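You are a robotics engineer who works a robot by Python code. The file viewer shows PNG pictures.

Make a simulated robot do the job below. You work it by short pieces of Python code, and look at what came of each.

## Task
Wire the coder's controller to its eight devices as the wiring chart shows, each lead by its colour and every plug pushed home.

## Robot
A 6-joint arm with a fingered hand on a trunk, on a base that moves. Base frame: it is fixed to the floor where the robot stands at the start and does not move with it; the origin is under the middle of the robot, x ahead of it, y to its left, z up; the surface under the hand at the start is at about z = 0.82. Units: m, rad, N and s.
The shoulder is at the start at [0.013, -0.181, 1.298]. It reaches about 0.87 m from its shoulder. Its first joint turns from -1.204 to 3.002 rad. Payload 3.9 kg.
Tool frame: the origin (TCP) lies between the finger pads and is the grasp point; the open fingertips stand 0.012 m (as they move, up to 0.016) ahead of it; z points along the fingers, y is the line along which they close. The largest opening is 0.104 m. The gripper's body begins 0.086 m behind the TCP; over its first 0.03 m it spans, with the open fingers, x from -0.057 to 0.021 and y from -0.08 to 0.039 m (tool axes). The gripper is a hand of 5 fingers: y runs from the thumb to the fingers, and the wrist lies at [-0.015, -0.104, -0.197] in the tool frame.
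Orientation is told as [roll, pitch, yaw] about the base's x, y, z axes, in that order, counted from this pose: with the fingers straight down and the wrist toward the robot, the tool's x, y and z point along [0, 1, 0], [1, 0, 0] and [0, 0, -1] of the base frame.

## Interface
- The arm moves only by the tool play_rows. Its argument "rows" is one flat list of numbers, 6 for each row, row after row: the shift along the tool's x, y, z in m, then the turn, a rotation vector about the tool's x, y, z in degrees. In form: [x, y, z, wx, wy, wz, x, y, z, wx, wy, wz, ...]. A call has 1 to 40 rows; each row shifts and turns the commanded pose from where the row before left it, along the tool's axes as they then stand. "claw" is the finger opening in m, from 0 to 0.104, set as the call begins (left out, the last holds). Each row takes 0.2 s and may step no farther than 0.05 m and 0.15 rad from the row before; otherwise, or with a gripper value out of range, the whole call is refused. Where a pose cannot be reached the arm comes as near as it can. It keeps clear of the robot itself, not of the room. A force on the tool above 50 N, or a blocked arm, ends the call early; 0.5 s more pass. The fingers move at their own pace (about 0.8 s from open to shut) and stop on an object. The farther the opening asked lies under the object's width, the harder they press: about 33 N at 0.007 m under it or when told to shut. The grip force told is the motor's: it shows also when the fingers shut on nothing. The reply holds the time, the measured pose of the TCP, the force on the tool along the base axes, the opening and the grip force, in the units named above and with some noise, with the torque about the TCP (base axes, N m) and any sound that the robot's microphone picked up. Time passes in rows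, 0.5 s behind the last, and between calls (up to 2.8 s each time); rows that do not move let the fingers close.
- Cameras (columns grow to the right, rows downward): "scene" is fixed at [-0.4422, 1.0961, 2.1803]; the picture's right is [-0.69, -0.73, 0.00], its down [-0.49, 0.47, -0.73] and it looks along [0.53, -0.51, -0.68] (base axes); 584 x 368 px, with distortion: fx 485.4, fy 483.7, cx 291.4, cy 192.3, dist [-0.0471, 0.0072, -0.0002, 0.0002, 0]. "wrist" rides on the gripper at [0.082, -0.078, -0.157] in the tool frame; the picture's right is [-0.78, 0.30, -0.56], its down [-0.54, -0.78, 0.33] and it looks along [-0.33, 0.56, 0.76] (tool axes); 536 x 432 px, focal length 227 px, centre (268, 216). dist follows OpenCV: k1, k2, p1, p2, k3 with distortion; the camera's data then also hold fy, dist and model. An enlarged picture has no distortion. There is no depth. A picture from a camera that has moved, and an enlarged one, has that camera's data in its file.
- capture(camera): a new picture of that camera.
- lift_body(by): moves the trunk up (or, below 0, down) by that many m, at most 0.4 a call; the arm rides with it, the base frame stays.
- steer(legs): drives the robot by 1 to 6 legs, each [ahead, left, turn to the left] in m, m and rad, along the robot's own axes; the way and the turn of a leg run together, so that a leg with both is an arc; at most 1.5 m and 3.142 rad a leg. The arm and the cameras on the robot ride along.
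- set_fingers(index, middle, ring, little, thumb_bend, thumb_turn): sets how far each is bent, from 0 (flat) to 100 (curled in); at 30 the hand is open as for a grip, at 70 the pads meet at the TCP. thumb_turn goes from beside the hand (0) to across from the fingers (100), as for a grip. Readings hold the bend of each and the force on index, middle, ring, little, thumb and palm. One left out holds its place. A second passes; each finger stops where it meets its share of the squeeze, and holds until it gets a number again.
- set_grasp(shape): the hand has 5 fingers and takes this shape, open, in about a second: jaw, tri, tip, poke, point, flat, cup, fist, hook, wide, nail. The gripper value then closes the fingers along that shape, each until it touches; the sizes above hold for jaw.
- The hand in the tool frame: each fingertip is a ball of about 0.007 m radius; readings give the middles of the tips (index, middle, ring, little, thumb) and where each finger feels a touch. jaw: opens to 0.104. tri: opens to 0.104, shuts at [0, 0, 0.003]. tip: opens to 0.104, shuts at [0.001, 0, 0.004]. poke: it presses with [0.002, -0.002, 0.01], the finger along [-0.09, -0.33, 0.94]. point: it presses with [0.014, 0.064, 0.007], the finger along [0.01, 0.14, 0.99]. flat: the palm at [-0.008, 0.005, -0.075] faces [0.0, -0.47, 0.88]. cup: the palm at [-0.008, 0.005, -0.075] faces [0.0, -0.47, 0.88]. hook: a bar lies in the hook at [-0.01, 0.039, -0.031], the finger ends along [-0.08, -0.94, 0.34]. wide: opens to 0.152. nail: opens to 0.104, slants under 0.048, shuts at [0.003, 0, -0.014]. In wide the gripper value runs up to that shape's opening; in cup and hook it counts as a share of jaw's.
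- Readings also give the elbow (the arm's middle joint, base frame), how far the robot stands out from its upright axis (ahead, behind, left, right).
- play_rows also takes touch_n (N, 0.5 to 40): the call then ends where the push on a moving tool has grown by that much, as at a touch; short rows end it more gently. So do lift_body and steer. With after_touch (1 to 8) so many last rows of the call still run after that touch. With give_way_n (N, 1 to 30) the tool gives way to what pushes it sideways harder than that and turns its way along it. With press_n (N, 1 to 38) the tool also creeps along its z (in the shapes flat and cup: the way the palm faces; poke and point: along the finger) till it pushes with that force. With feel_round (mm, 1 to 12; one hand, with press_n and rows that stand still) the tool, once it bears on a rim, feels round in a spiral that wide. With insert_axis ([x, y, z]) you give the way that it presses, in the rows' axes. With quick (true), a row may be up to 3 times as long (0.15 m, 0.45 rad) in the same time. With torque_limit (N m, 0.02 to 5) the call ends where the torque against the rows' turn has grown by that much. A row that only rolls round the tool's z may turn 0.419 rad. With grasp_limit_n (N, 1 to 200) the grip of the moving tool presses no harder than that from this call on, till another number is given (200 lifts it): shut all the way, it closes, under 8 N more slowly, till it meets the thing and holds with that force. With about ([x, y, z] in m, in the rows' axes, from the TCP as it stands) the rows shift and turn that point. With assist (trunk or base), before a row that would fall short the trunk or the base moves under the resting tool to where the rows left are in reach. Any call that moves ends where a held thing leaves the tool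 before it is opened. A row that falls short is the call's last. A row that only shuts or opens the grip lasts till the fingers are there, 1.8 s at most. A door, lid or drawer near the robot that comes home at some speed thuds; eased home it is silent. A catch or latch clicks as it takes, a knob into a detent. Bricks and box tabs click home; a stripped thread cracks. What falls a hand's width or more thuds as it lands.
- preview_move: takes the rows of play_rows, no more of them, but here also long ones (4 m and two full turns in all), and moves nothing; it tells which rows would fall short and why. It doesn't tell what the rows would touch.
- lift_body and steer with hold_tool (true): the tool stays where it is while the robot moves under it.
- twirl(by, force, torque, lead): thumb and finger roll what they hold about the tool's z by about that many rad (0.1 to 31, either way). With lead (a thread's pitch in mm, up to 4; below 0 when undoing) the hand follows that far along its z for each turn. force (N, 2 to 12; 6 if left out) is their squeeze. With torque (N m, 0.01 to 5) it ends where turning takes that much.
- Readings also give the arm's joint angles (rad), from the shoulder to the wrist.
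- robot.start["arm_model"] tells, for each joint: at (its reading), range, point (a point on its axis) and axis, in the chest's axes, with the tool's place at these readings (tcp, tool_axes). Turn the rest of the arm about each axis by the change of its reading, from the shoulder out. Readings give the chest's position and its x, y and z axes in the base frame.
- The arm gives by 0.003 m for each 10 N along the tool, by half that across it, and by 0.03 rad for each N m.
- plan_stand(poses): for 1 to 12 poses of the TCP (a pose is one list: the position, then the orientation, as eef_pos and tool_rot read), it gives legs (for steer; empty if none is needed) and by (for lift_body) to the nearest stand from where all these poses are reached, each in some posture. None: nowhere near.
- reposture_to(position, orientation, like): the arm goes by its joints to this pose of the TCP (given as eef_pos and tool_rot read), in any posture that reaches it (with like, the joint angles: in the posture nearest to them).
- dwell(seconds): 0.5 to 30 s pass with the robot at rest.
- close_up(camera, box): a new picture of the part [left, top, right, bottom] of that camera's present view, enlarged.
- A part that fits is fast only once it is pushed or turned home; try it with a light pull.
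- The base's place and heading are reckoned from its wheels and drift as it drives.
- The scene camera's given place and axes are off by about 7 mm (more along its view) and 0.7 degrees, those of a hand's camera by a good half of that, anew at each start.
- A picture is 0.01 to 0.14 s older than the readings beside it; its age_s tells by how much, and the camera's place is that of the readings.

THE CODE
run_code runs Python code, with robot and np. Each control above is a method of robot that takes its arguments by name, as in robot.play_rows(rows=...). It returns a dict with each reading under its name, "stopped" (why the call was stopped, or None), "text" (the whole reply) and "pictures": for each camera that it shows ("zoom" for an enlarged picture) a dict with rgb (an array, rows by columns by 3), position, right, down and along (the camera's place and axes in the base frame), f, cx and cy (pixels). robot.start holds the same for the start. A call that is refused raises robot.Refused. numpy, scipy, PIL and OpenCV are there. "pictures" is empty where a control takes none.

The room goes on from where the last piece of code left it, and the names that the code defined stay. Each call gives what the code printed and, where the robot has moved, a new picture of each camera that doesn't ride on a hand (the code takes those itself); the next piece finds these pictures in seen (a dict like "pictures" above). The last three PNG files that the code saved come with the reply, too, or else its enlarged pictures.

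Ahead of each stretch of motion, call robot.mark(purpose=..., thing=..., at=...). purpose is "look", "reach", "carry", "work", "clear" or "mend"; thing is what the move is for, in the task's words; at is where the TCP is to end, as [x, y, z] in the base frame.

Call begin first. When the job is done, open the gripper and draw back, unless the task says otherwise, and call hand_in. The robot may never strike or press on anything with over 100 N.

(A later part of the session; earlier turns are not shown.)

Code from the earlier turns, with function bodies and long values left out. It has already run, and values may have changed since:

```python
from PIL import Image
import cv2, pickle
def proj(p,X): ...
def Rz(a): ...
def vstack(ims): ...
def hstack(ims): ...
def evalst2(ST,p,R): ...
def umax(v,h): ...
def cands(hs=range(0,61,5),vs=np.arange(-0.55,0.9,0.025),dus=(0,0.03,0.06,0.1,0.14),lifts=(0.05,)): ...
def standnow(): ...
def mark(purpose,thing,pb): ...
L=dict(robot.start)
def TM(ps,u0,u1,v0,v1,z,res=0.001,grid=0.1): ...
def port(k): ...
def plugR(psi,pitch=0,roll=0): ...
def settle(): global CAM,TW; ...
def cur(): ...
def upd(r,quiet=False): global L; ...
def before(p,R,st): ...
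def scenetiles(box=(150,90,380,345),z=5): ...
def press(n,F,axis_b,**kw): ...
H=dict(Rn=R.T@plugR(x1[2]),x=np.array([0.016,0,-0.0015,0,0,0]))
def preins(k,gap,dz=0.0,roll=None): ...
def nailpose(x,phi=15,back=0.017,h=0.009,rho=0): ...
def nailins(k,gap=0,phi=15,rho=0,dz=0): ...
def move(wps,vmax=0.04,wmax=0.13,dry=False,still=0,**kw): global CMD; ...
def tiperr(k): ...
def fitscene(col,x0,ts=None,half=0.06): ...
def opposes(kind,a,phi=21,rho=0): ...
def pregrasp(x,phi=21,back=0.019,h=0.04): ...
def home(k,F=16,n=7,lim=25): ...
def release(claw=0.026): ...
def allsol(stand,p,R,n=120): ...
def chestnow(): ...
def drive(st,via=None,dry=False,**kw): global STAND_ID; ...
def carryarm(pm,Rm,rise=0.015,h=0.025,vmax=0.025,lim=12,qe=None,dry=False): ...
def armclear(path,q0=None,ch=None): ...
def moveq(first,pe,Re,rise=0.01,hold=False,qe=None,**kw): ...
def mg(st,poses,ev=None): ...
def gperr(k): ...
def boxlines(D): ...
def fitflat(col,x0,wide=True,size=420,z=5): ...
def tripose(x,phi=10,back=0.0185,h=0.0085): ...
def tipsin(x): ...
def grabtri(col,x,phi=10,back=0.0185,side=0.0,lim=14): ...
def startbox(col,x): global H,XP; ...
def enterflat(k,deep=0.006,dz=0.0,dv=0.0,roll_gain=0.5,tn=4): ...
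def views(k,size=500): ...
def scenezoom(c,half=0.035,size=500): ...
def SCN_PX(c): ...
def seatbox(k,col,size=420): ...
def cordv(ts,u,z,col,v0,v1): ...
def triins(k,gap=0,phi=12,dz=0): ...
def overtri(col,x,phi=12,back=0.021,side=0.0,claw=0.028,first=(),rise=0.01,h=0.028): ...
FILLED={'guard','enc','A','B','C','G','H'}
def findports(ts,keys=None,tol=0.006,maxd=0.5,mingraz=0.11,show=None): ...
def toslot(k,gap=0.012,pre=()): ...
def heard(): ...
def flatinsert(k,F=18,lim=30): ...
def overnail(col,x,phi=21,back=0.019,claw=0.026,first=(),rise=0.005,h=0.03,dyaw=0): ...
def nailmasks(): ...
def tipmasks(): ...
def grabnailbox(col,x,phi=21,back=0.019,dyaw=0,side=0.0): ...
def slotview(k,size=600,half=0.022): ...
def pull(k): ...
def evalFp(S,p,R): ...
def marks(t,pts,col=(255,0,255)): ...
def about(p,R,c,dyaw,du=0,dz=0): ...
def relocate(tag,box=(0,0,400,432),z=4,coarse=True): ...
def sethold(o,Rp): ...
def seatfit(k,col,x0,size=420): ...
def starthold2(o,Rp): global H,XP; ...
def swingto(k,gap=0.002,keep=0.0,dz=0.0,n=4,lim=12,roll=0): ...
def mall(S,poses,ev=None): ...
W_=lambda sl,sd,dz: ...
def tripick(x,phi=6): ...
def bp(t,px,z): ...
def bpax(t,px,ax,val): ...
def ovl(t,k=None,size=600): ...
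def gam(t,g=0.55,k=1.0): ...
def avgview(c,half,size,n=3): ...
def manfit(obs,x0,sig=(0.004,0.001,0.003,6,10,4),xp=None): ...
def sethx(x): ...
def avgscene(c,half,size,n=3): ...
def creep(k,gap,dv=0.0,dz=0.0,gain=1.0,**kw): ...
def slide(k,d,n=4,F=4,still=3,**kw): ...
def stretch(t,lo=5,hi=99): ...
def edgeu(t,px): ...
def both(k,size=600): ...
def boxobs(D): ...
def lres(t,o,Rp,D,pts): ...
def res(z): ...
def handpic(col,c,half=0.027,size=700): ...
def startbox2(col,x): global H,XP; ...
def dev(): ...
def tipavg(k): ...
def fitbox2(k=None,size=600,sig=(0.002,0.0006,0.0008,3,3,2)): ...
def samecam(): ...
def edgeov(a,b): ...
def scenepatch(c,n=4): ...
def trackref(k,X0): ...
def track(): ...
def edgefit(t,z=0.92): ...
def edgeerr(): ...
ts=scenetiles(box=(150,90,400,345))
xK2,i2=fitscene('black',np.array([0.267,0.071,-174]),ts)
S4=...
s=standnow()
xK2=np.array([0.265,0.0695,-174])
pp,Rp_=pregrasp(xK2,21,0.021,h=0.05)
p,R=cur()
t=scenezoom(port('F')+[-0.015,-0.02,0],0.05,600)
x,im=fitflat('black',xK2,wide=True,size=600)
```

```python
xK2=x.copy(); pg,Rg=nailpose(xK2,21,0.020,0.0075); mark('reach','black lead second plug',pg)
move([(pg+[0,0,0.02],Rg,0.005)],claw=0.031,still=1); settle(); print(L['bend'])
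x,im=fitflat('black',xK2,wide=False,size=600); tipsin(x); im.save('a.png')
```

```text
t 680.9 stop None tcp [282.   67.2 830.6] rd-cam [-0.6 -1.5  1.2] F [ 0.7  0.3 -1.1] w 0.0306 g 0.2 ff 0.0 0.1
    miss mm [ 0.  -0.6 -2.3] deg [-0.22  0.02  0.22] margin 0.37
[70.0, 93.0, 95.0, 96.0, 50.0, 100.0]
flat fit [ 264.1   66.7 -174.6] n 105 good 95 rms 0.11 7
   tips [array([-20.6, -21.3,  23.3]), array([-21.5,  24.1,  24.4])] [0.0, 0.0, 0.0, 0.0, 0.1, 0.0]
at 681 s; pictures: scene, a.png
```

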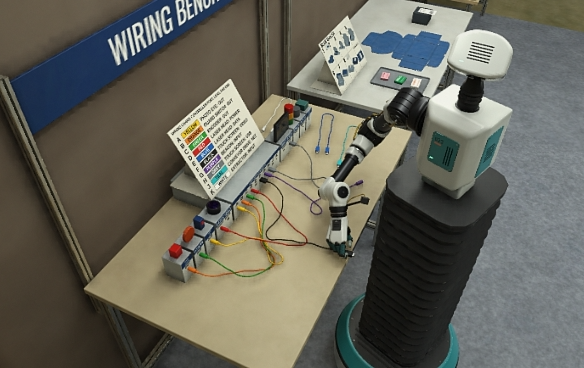

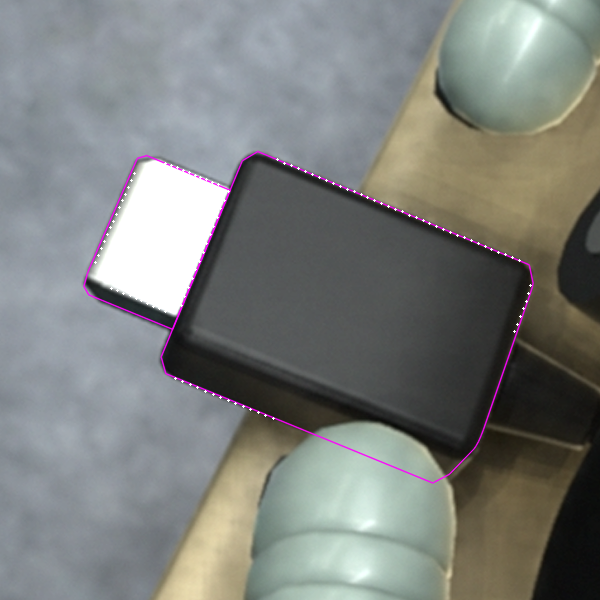

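```python
xK2=x.copy(); p,R=cur(); A=plugR(x[2])
move([(p+0.0012*A[:,0]-0.001*A[:,1]+[0,0,-0.015],R,0.004)])
if max(L['finger forces'])<1.0 or max(L['finger forces'])>6: press(3,3,[0,0,-1])
tipsin(xK2)
press(6,3,[0,0,-1],claw=0.0,grasp_limit_n=14)
x3,im=fitflat('black',xK2,wide=True,size=600); tipsin(x3)
hstack([im,startbox2('black',x3)]).save('a.png')
```

```text
t 682.4 stop None tcp [282.   67.1 817. ] rd-cam [-1.6 -1.3  0.7] F [ 0.4 -0.4  0.2] w 0.0306 g 0.0 ff 0.0 0.1
    miss mm [ 1.4 -1.   1.4] deg [ 0.07 -0.01 -0.1 ] margin 0.44
t 683.3 stop None tcp [282.1  67.8 813.1] rd-cam [-2.  -1.2  0.8] F [0.3 0.2 1. ] w 0.0306 g 0.0 ff 0.0 1.1
    ['mean force: [0.08, -0.19, 0.06]', 'touch: [-, -, -, -, [-0.0019, -0.0253, -0.0068]]']
   tips [array([-20.8, -21.9,   5.8]), array([-21.6,  23.6,   6.8])] [0.0, 0.0, 0.0, 0.0, 1.1, 0.0]
t 685.4 stop None tcp [281.5  67.2 813.5] rd-cam [-2.  -0.4 -0.8] F [ 0.2 -0.7  2.8] w 0.0166 g 13.7 ff 13.0 13.0
    ['mean force: [0.69, -0.18, 2.61]', 'touch: [[0.0003, 0.0103, -0.0093], -, -, -, [0.0014, -0.011, -0.0127]]']
flat fit [ 263.9   65.9 -174.5] n 87 good 76 rms 0.15 7
   tips [array([-19.2, -15.3,   7.3]), array([-21.3,  16.1,   8.5])] [13.0, 0.0, 0.0, 0.1, 13.0, 0.0]
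{'tipfar': (-0.13, 10), 'tipnear': (0.31, 10), 'tipfront': (0.13, 14), 'front': (0.08, 14), 'far': (0.02, 18), 'rear': (-0.06, 7), 'near': (0.1, 14)}
in hand mm [20.3 -0.4 -0.9]
at 685 s; pictures: scene, a.png
```

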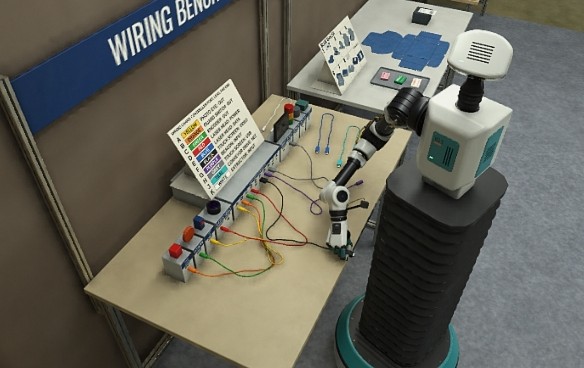

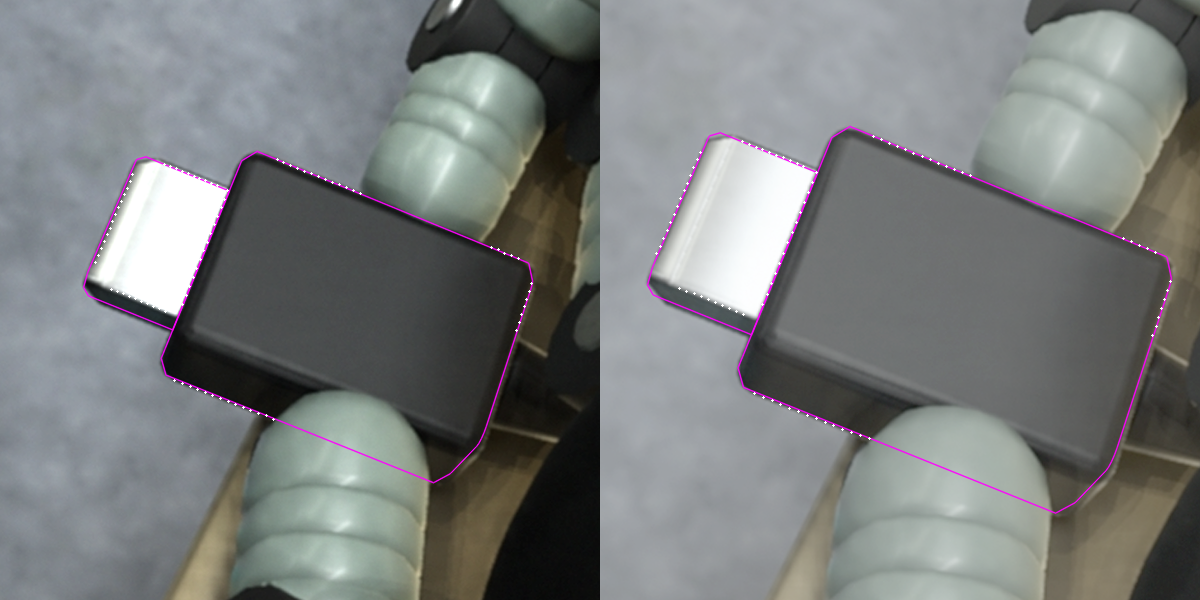

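```python
S3=cands(hs=range(55,91,5),vs=np.arange(-0.45,-0.08,0.01),dus=(0,0.015,0.03),lifts=(0.05,)); s=standnow()
m2=mall(S3,[preins('video',-0.016),preins('video',0.045,dz=0.01),preins('video',0.11,dz=0.02)]); m3=mall(S3,opposes('pick',[0.366,-0.33,-112]))
cost=np.hypot(S3[:,0]-s[0],S3[:,1]-s[1])+0.004*np.abs(S3[:,2]-s[2])+3*np.maximum(0,0.3-m2)+0.2*(m3<0.2)
for j in np.argsort(cost)[:5]: print(S3[j].round(3),m2[j].round(2),m3[j].round(2))
stP=S3[np.argmin(cost)]; pm,Rm=before(*preins('video',0.11,dz=0.02),stP); print(pm); carryarm(pm,Rm,rise=0.015,dry=True); drive(stP,dry=True)
```

```text
[ 0.05 -0.22 65.    0.05] 0.3 0.22
[ 0.054 -0.26  70.     0.05 ] 0.3 0.23
[ 0.039 -0.27  70.     0.05 ] 0.32 0.29
[ 0.054 -0.27  70.     0.05 ] 0.35 0.29
[ 0.054 -0.28  70.     0.05 ] 0.31 0.34
[ 0.593 -0.148  0.876]
jplan qe [-0.65  1.28  1.76 -2.41  1.59  0.03] min sv 0.049 flips 0 elbow 1.10 col 0.20 max tilt 22
[[0.282, 0.067, 0.839], [0.331, 0.032, 0.855], [0.387, -0.004, 0.865], [0.438, -0.042, 0.871], [0.484, -0.075, 0.88], [0.543, -0.121, 0.878], [0.593, -0.148, 0.877]]
path n 31 margin 0.14 err 0.0000 elbow z 1.091 maxdq 0.15 qend [-0.65  1.28  1.76 -2.41  1.59  0.03]
every row is in reach
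   drive clearance 0.025 tcp u 0.282..0.306 end [ 0.306 -0.086  0.814]
at 685 s; pictures: scene
```

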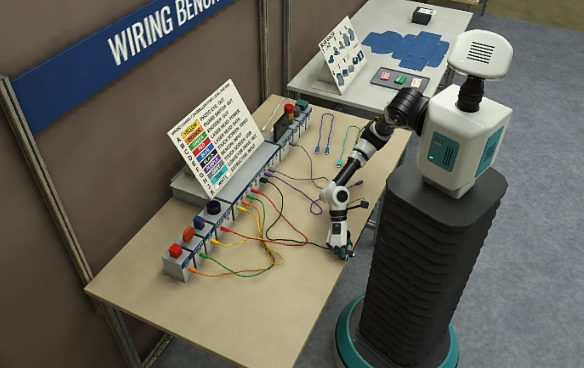

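```python
def chestat(st):
    s=standnow(); cp,cr=chestnow(); Rr=Rz(np.radians(st[2]-s[2])); return Rr@(cp-[s[0],s[1],0])+[st[0],st[1],st[3]-s[3]],Rr@cr
stP=np.array([0.054,-0.27,70,0.05]); pm,Rm=before(*preins('video',0.11,dz=0.02),stP)
q0=[-0.65,1.28,0,1.76,-2.41,1.59,0.03]
c1=armclear([preins('video',g,dz=d) for g,d in ((0.11,0.02),(0.06,0.01),(0.02,0),(-0.015,0))],q0=q0,ch=chestat(stP))
if c1>0.01:
    mark('carry','black lead plug to the touch screen VIDEO',preins('video',0.045,dz=0.01)[0])
    carryarm(pm,Rm,rise=0.015,lim=14)
    ts=scenetiles(); tN=samecam()
    hstack([Image.fromarray(edgeov(H['ref']['rgb'],tN['rgb'])),Image.fromarray(np.array(TM(ts,0.26,0.80,-0.45,0.35,0.825,res=0.0008)))]).save('a.png')
```

```text
arm clearance 0.030 ('cam', array([ 0.74, -0.25,  1.04]))
jplan qe [-0.6   1.23  1.75 -2.4   1.67  0.06] min sv 0.053 flips 0 elbow 1.10 col 0.20 max tilt 22
[[0.282, 0.067, 0.839], [0.33, 0.032, 0.855], [0.382, -0.004, 0.865], [0.432, -0.041, 0.87], [0.478, -0.074, 0.88], [0.533, -0.118, 0.877], [0.582, -0.147, 0.877]]
t 691.8 stop None tcp [ 580.7 -143.8  876.7] rd-cam [ 0.6 -2.2 -0.1] F [-0.3 -0.1  0.2] w 0.0155 g 5.8 ff 7.4 7.4
    ['touch: [[0.0008, 0.01, -0.0118], -, -, -, [0.0029, -0.0109, -0.0134]]']
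    miss mm [-0.9  2.8  0.2] deg [ 0.26 -0.09  0.27] margin 0.15
at 692 s; pictures: scene, a.png
```

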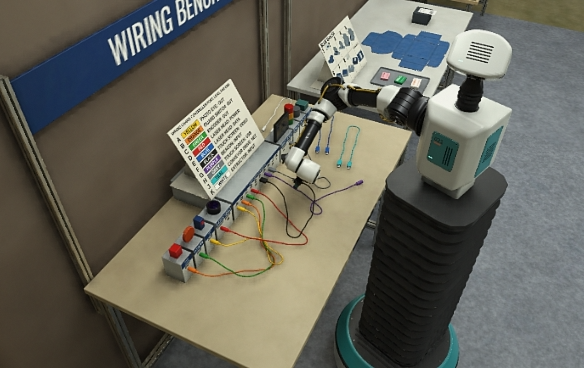

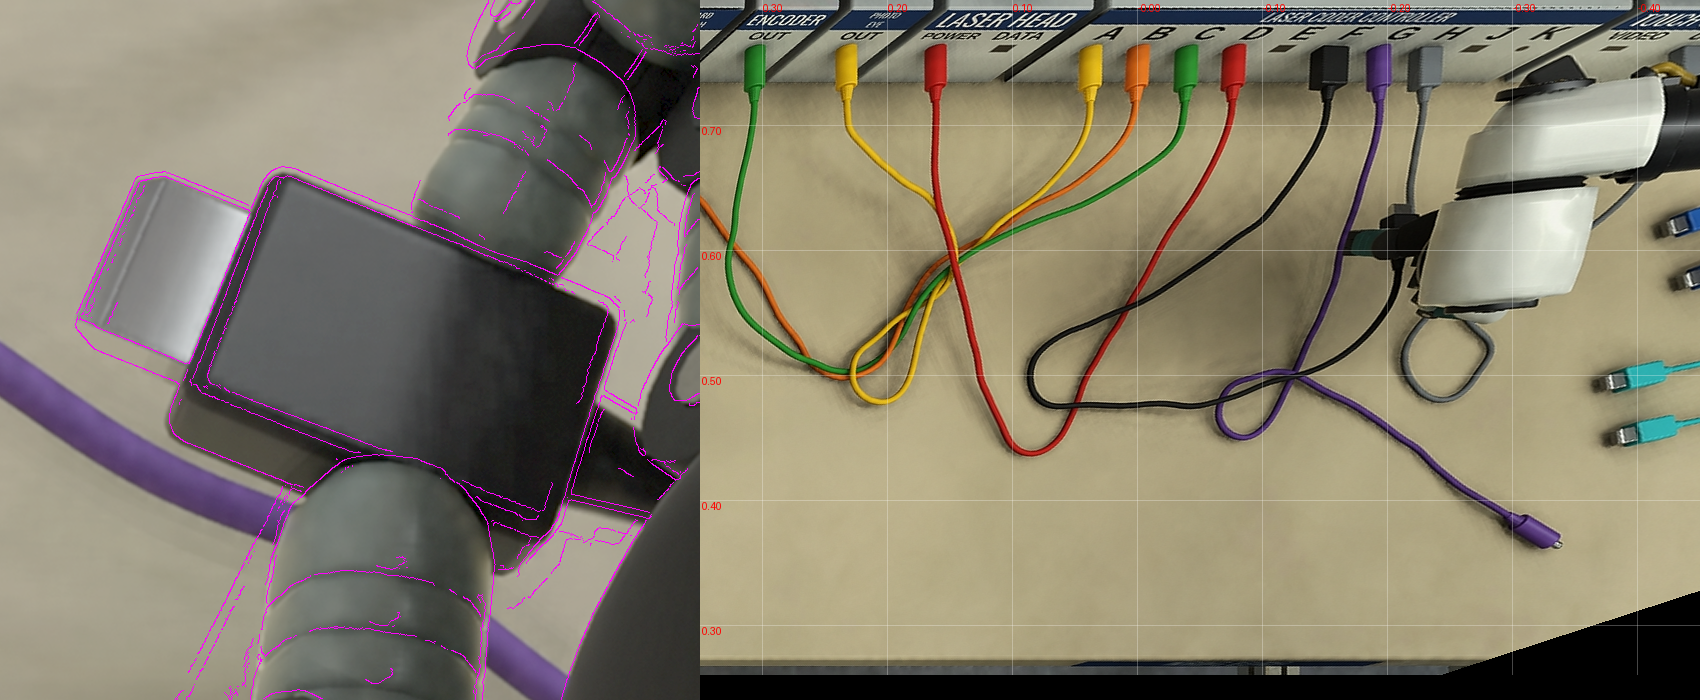

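```python
drive(stP,touch_n=6)
```

```text
drive clearance 0.025 tcp u 0.581..0.597 end [ 0.597 -0.324  0.877]
t 695.9 stop None tcp [ 595.9 -324.4  876.2] rd-cam [ 0.6 -0.7  0. ] F [-0.2 -0.3  0.7] w 0.0158 g 6.2 ff 7.4 7.4
    ['touch: [[0.0006, 0.0093, -0.0123], -, -, -, [0.0025, -0.0105, -0.0144]]']
   stand [ 0.055 -0.272 69.925  0.05 ]
at 696 s; pictures: scene
```

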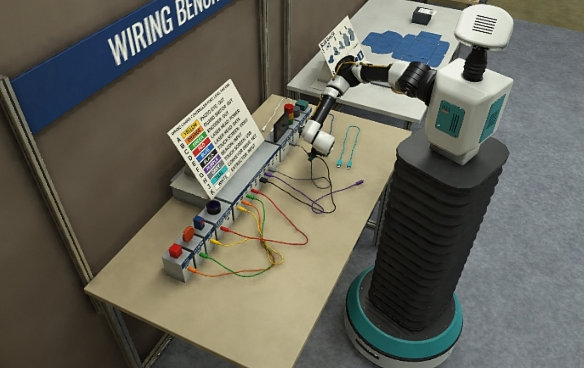

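```python
settle(); v=relocate('k2b',box=(0,0,330,432),z=5,coarse=True); print('dev',dev()*1000)
im=fitbox2(size=500,sig=(0.002,0.0008,0.0012,4,6,3)); tiperr('video'); ts=scenetiles(); tN=samecam()
vstack([hstack([im,Image.fromarray(edgeov(H['ref']['rgb'],tN['rgb'])).resize((500,500)),Image.fromarray(v['base']['rgb'])]),Image.fromarray(np.array(TM(ts,0.30,0.80,-0.6,0.25,0.825,res=0.0008)))]).save('a.png')
```

```text
coarse score 4.6 of 7: yaw 0.0 du 0 dv 0
located; shift mm [ 0.3 -0.1] yaw 0.01 stand [ 0.055 -0.272 69.936  0.05 ] resid dv,dz {'K': (0.3, -0.1), 'video': (0.0, -0.0), 'beacon': (-0.3, 0.1), 'extr': (-0.1, 0.4), 'conv': (-0.0, 0.4)}
dev [-0.201  0.857 -0.043]
in hand: ahead,left,up mm [20.  -0.2 -1.7] yaw,pitch,roll [-1.2  0.4  0.7] n 86 good 79 rms 0.08 ['tipfar', 'tipnear', 'tipfront', 'front', 'far', 'rear', 'near']
tip - socket mm [-112.4    2.3   19.3] yaw,pitch,roll [-1.1  0.6  1. ]
at 696 s; pictures: a.png
```

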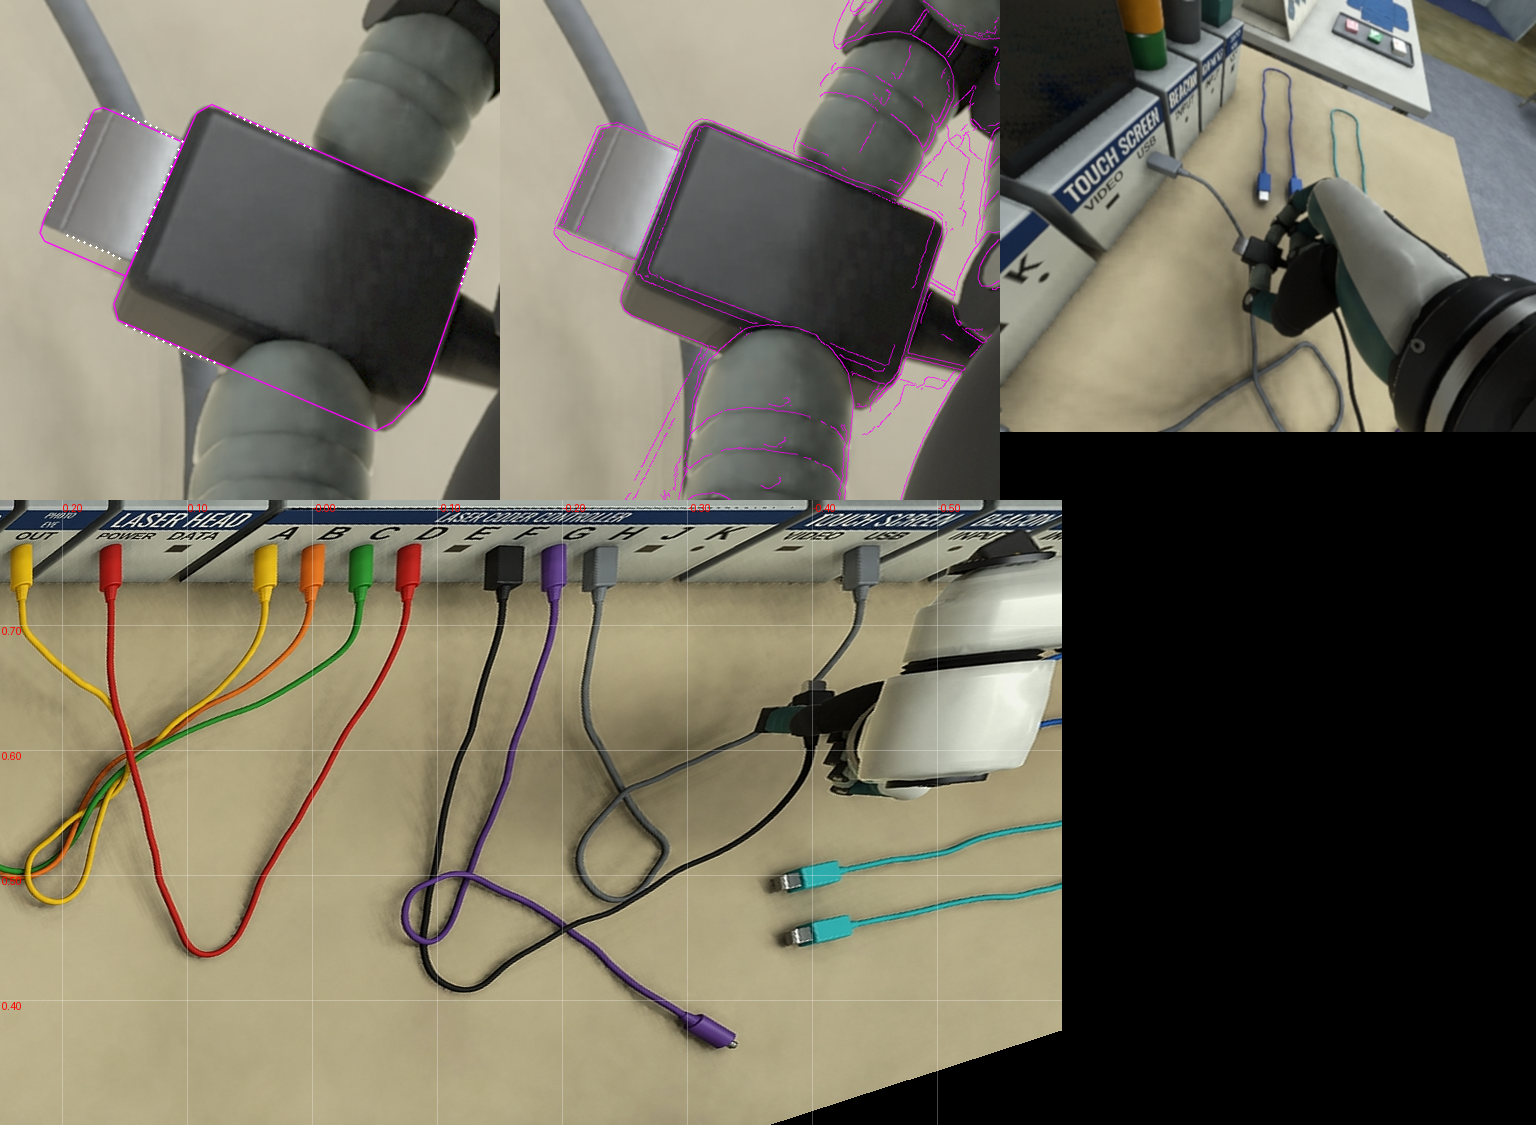

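```python
k='video'; mark('work','black lead plug into the touch screen VIDEO',preins(k,-0.009)[0])
p1,R1=preins(k,0.03,dz=0.002); p2,R2=preins(k,0.008)
move([(p1,R1,0.02),(p2,R2,0.008)],wmax=0.1)
im=fitbox2(k,size=500,sig=(0.002,0.0008,0.0012,4,6,3)); tiperr(k); tipavg(k)
tS=stretch(avgscene(port(k)+[-0.008,0.003,0],0.022,600,n=5),2,99.5); c=port(k)-[0.012,0.01,0]; tW=gam(avgview(c,0.04,600),0.7)
vstack([hstack([slotview(k),]),hstack([ovl(tS,k),Image.fromarray(tW['rgb'])])]).save('a.png')
```

```text
t 698.6 stop None tcp [ 699.  -326.7  858.3] rd-cam [ 3.4 -1.5 -1.3] F [-0.1  0.1  0.4] w 0.0158 g 6.4 ff 7.4 7.5
    ['touch: [[0.0015, 0.0098, -0.0128], -, -, -, [0.0031, -0.0107, -0.0139]]']
    miss mm [-1.4  0.9  1.1] deg [-0.22  0.02  0.  ] margin 0.35
in hand: ahead,left,up mm [20.1 -0.1 -1.6] yaw,pitch,roll [-1.2  0.7  0.2] n 85 good 83 rms 0.06 ['tipfar', 'tipnear', 'tipfront', 'front', 'far', 'rear', 'near']
tip - socket mm [-9.3  1.   1.3] yaw,pitch,roll [ 0.   0.2 -0.7]
   averaged tip - socket [-8.1  1.5  0.6]
at 699 s; pictures: scene, a.png
```

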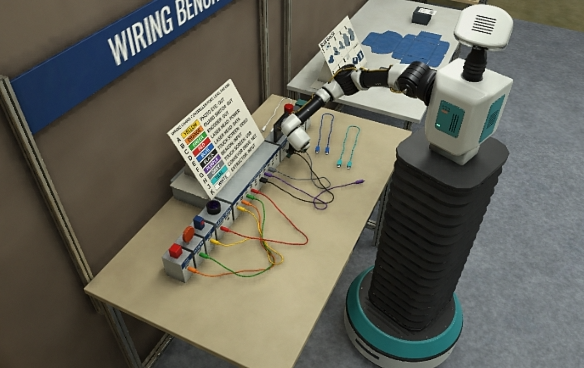

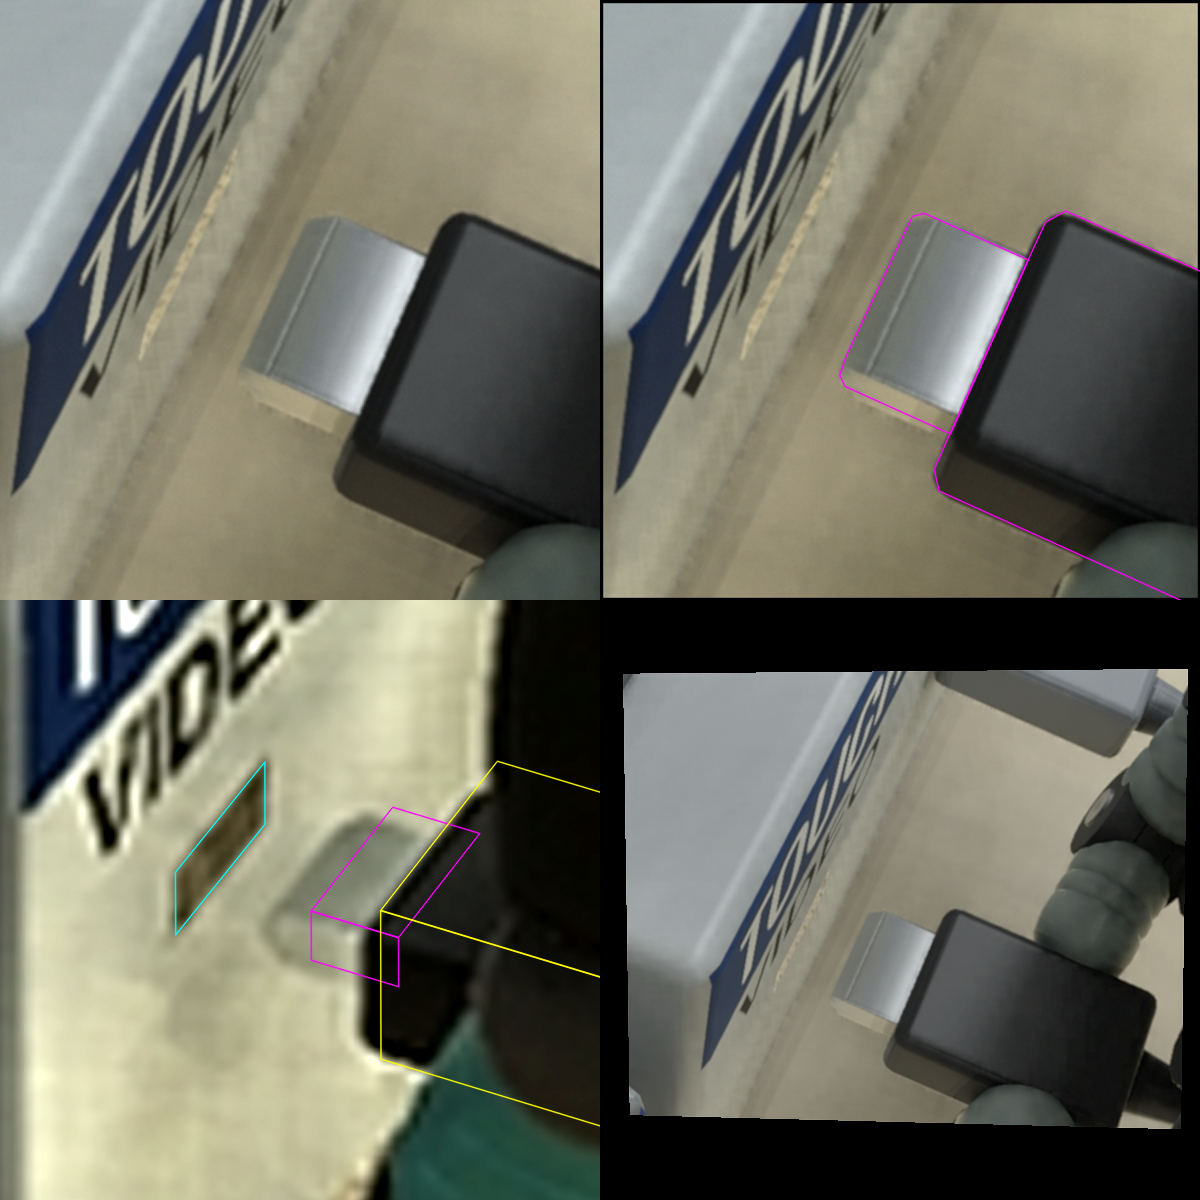

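```python
c=port(k)-[0.004,0,0]; tW=avgview(c,0.014,800,n=3); tW=stretch(tW,1,99.5)
def sockpoly(k,w,h): return port(k)+np.array([[0,w/2,h/2],[0,-w/2,h/2],[0,-w/2,-h/2],[0,w/2,-h/2]])
im=np.ascontiguousarray(tW['rgb']).copy(); P=proj(tW,sockpoly(k,0.0167,0.007)); print(P.round(0)); cv2.polylines(im,[np.int32(P)],True,(0,255,255),1)
hstack([Image.fromarray(tW['rgb']),Image.fromarray(im)]).save('a.png')
```

```text
[[204. 508.]
 [403. 118.]
 [381. 207.]
 [188. 588.]]
at 699 s; pictures: a.png
```

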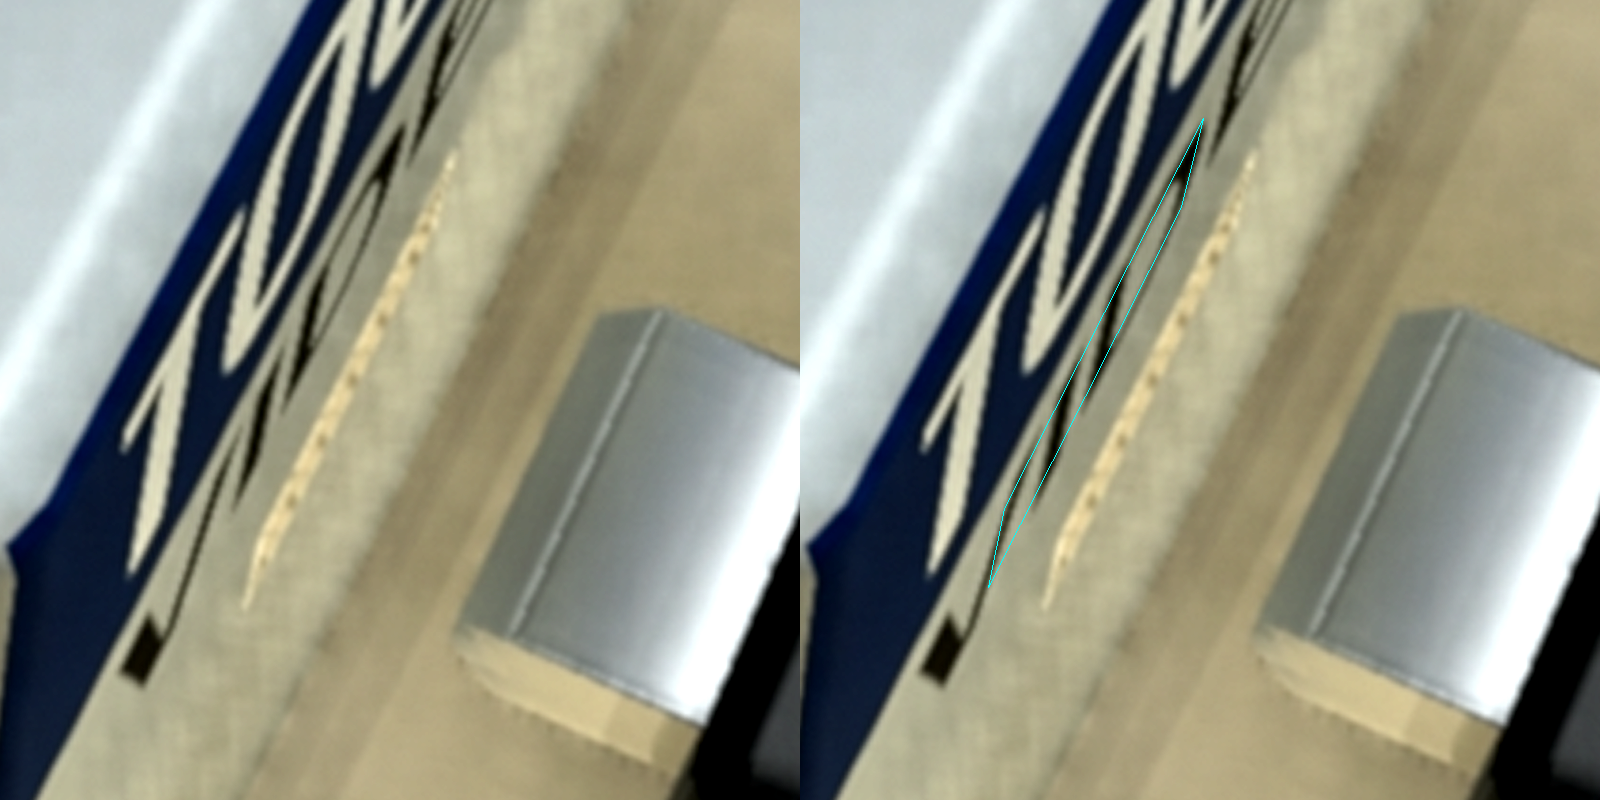

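```python
M=np.array([tW['right'],tW['down'],tS['right'],tS['down']]); y=np.array([-1.92,-0.94,-1.9,0.55])/1000; Wt=np.array([1/0.2,1/0.2,1/0.4,1/0.4])
D=np.linalg.lstsq(M*Wt[:,None],y*Wt,rcond=None)[0]; print(D*1000,(M@D-y)*1000); X=tiperr(k)+D; print(X*1000)
```

```text
[ 2.372 -1.032 -2.146] [-0.059  0.013  0.232 -0.061]
tip - socket mm [-9.3  1.   1.3] yaw,pitch,roll [ 0.   0.2 -0.7]
[-6.926  0.005 -0.865]
at 699 s; pictures: none, as the robot has not moved
```

```python
p,R=cur(); move([(p+[0.004,0,0.0008],R),(p+[0.0125,0,0.0008],R)],vmax=0.0025,touch_n=4); tiperr(k); tipavg(k)
tS=stretch(avgscene(port(k)+[-0.008,0.003,0],0.022,700,n=4),2,99.5); c=port(k)-[0.006,0,0]; tW=stretch(avgview(c,0.016,700,n=2),1,99.5)
hstack([Image.fromarray(tS['rgb']),Image.fromarray(tW['rgb'])]).save('a.png')
```

```text
t 700.7 stop stopped in row 7: the force on the tool changed by as much as was asked; the commanded pose now lies on the row's line, as far along as the tool got tcp [ 710.6 -325.   858.1] rd-cam [ 1.5 -2.6  0.8] F [-1.6 -0.1 -0.4] w 0.0156 g 10.9 ff 11.0 10.2
    ['touch: [[0.0019, 0.0094, -0.0106], -, -, -, [0.0008, -0.0109, -0.0126]]', "stopped in row 7: the force on the tool changed by as much as was asked; the commanded pose now lies on the row's line, as far along as the tool got"]
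    miss mm [-0.9  1.7 -1. ] deg [0.16 0.03 0.08] margin 0.33
tip - socket mm [2.3 2.8 1. ] yaw,pitch,roll [ 0.1  0.2 -0.6]
   averaged tip - socket [2.6 2.7 1.4]
at 701 s; pictures: scene, a.png
```

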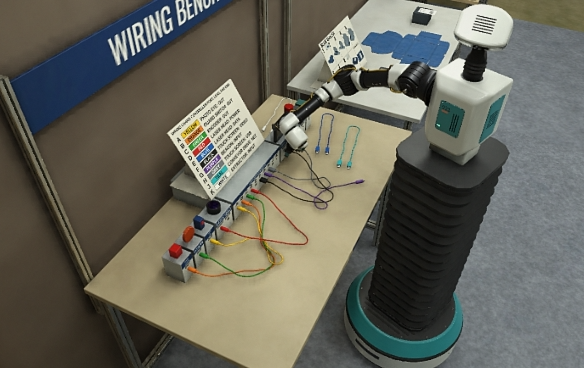

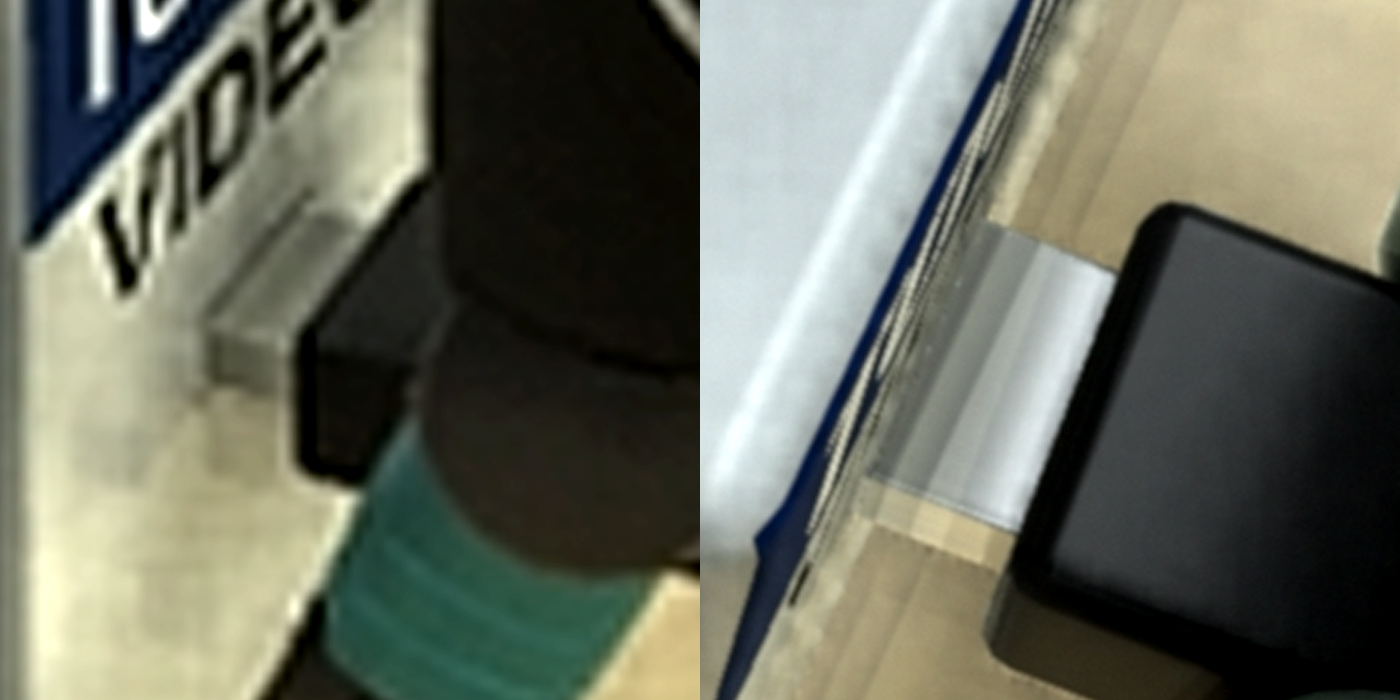

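```python
press(3,6,[1,0,0],claw=0.0,grasp_limit_n=26); tiperr(k)
ok='snap' in L['text']
if not ok: ok,e=home(k,18,6,lim=28)
print(ok)
tS=stretch(avgscene(port(k)+[-0.008,0.003,0],0.022,700,n=3),2,99.5); c=port(k)-[0.012,0,0]; tW=gam(avgview(c,0.03,700,n=2),0.7)
hstack([Image.fromarray(tS['rgb']),Image.fromarray(tW['rgb'])]).save('a.png')
```

```text
t 701.8 stop None tcp [ 710.6 -325.9  858.7] rd-cam [ 3.1 -2.6  1.1] F [-4.8 -0.1 -0.1] w 0.0146 g 26.2 ff 24.6 24.1
    ['mean force: [-3.42, -2.99, -0.19]', 'touch: [[-0.0001, 0.01, -0.0091], -, -, -, [0.0004, -0.0109, -0.0103]]']
tip - socket mm [2.3 1.8 1.6] yaw,pitch,roll [ 0.   0.2 -0.8]
t 703.3 stop None tcp [ 717.3 -326.   856.6] rd-cam [ 2.2 -2.7  1.7] F [-10.7  -2.3  -1.1] w 0.0145 g 28.1 ff 25.5 23.8
    ['mean force: [-8.22, -4.86, -0.22]', 'touch: [[0.0008, 0.011, -0.0113], -, -, -, [0.0004, -0.0103, -0.0131]]', 'heard: snap']
tip - socket mm [ 9.1  1.7 -0.6] yaw,pitch,roll [-0.1 -0.  -0.7]
True
at 703 s; pictures: scene, a.png
```

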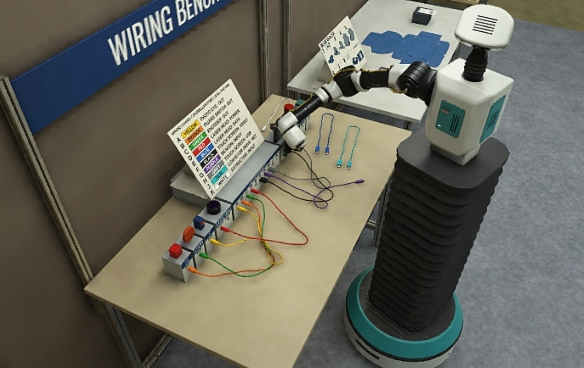

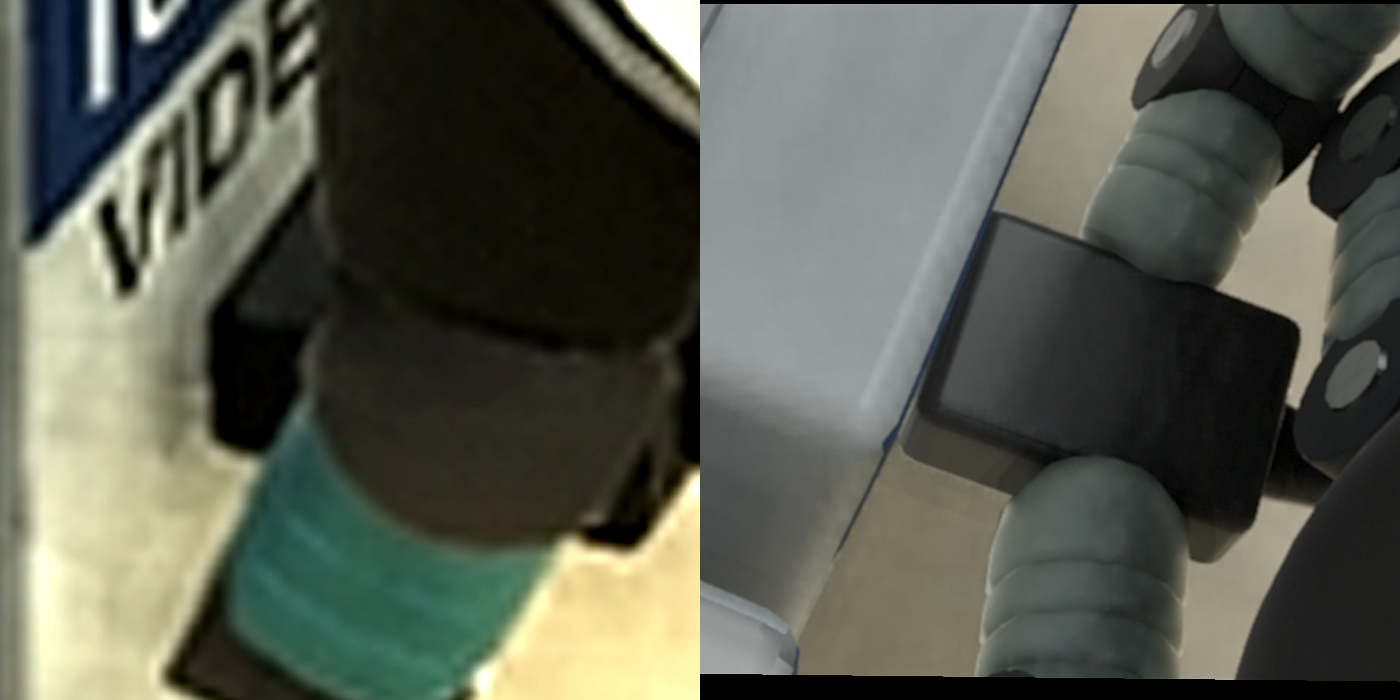

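```python
print(pull(k)); FILLED.add('video')
ts=scenetiles(); SN=ts
xP,i2=fitscene('purple',np.array([0.366,-0.327,-118]),ts)
t=scenezoom(np.array([0.48,-0.15,0.825]),0.09,700)
hstack([Image.fromarray(np.array(TM(ts,0.28,0.80,-0.62,0.1,0.825,res=0.00075))),Image.fromarray(t['rgb'])]).save('a.png')
```

```text
t 704.6 stop None tcp [ 715.3 -325.   858.5] rd-cam [ 1.6 -2.4 -0.7] F [ 4.7  1.6 -1. ] w 0.0132 g 27.9 ff 23.1 24.6
    ['mean force: [0.59, 0.68, -1.12]', 'touch: [[0.0019, 0.0106, -0.0108], -, -, -, [0.0032, -0.0111, -0.0134]]']
tip - socket mm [7.  2.9 1.5] yaw,pitch,roll [ 0.4  0.3 -0.8]
(np.float64(4.693630517055609), array([0.007, 0.003, 0.002]))
purple [ 367.9 -335. ] -121.4 40 0.48
at 705 s; pictures: scene, a.png
```

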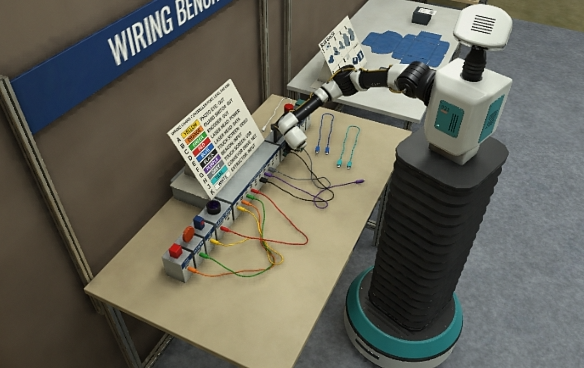

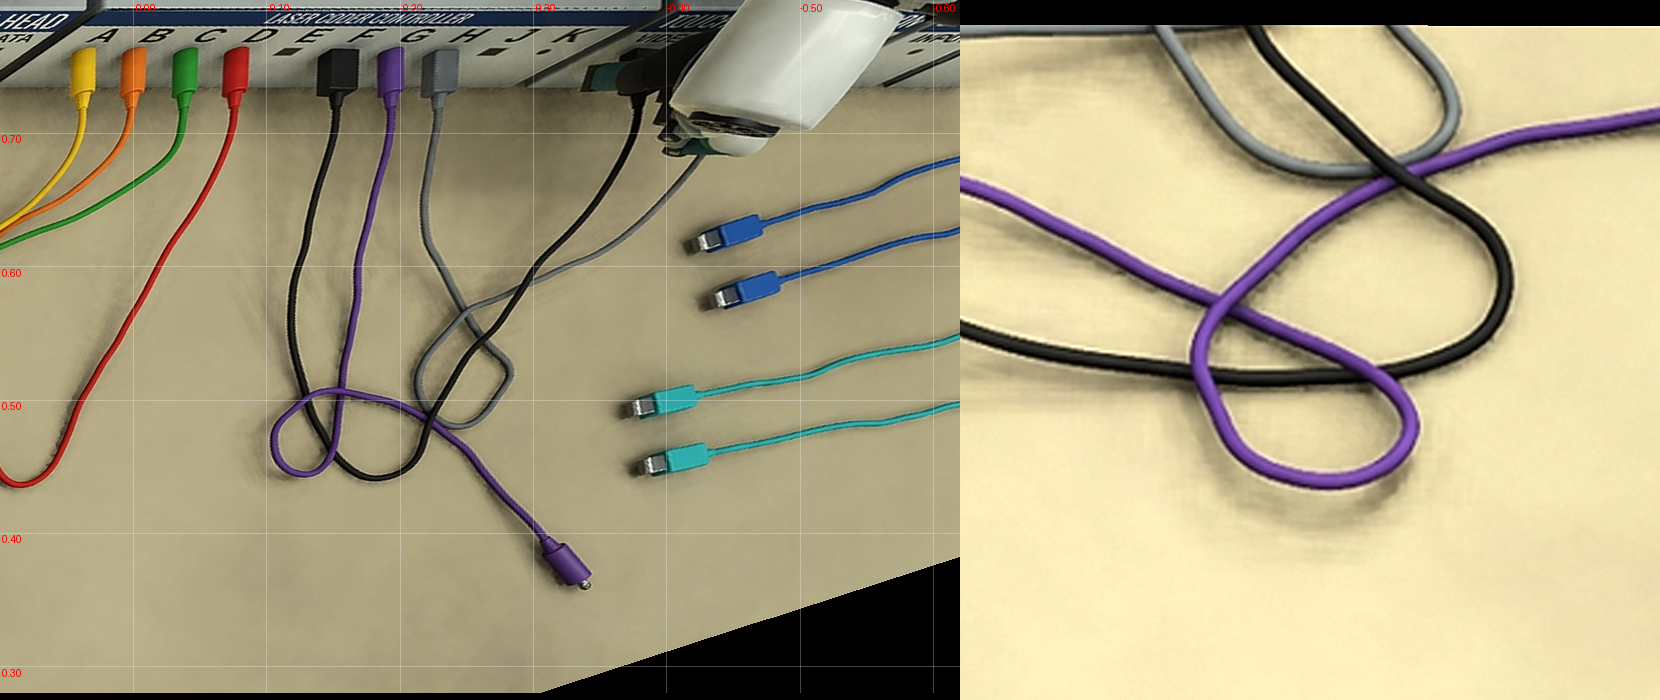

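```python
xP=np.array([0.368,-0.334,-127]); pp,Rp_=pregrasp(xP,21,0.019,h=0.045); print(pp,mg(standnow(),[(pp,Rp_),nailpose(xP,21,0.019)],evalFp))
p,R=cur(); moveq([(p+[-0.008,0.002,0.026],R,0.012)],pp,Rp_,rise=0.02,dry=True)
```

```text
[ 0.386 -0.312  0.854] 0.12294482229656212
jplan qe [-1.02  1.22  1.68 -1.05  0.89  1.38] min sv 0.031 flips 0 elbow 1.21 col 0.33 max tilt 21
[[0.707, -0.323, 0.885], [0.653, -0.321, 0.891], [0.6, -0.32, 0.892], [0.546, -0.317, 0.889], [0.493, -0.316, 0.884], [0.438, -0.312, 0.871], [0.386, -0.312, 0.854]]
path n 22 margin 0.13 err 0.0000 elbow z 1.208 maxdq 0.14 qend [-1.02  1.22  1.68 -1.05  0.89  1.38]
every row is in reach
at 705 s; pictures: scene
```

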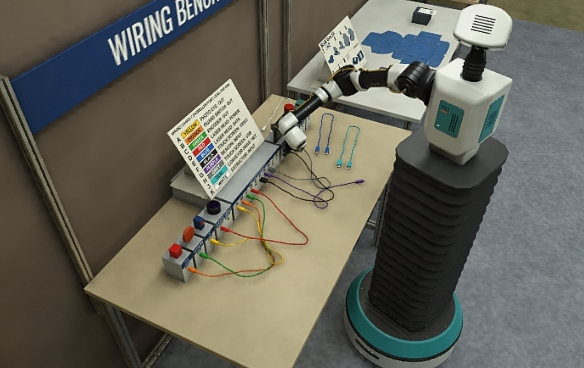

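```python
S3=cands(hs=range(45,81,5),vs=np.arange(-0.55,-0.15,0.01),dus=(0,0.015,0.03,0.05),lifts=(0.05,)); s=standnow()
m2=mall(S3,[nailins('beacon',-0.008,19),nailins('beacon',0.055,19,dz=0.01),nailins('beacon',0.11,19,dz=0.02)]); m3=mall(S3,opposes('pick',xP))
m=np.minimum(m2,m3); cost=np.hypot(S3[:,0]-s[0],S3[:,1]-s[1])+0.004*np.abs(S3[:,2]-s[2])+3*np.maximum(0,0.27-m)
for j in np.argsort(cost)[:6]: print(S3[j].round(3),m2[j].round(2),m3[j].round(2))
stP=S3[np.argmin(cost)]
armclear([nailins('beacon',g,19,dz=d) for g,d in ((0.11,0.02),(0.06,0.01),(0.02,0),(-0.008,0))],q0=[-0.65,1.28,0,1.76,-2.41,1.59,0.03],ch=chestat(stP))
pe,Re=before(pp,Rp_,stP); print(pe); moveq([(p+[-0.008,0.002,0.026],R,0.012)],pe,Re,rise=0.02,dry=True); drive(stP,dry=True)
```

```text
[ 0.05 -0.35 65.    0.05] 0.29 0.6
[ 0.035 -0.35  65.     0.05 ] 0.28 0.58
[ 0.05 -0.36 65.    0.05] 0.28 0.58
[ 0.046 -0.3   60.     0.05 ] 0.26 0.57
[ 0.054 -0.39  70.     0.05 ] 0.28 0.63
[ 0.039 -0.39  70.     0.05 ] 0.28 0.62
   arm clearance 0.001 ('cam', array([ 0.752, -0.377,  1.04 ]))
[ 0.386 -0.205  0.854]
jplan qe [-0.41  0.85  1.56 -1.58  1.42  1.69] min sv 0.056 flips 0 elbow 1.13 col 0.26 max tilt 21
[[0.707, -0.323, 0.885], [0.654, -0.303, 0.892], [0.6, -0.287, 0.891], [0.546, -0.265, 0.888], [0.494, -0.243, 0.885], [0.439, -0.226, 0.872], [0.386, -0.205, 0.854]]
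path n 21 margin 0.14 err 0.0000 elbow z 1.135 maxdq 0.14 qend [-0.41  0.85  1.56 -1.58  1.42  1.69]
every row is in reach
   drive clearance 0.024 tcp u 0.703..0.715 end [ 0.703 -0.46   0.859]
at 705 s; pictures: scene
```

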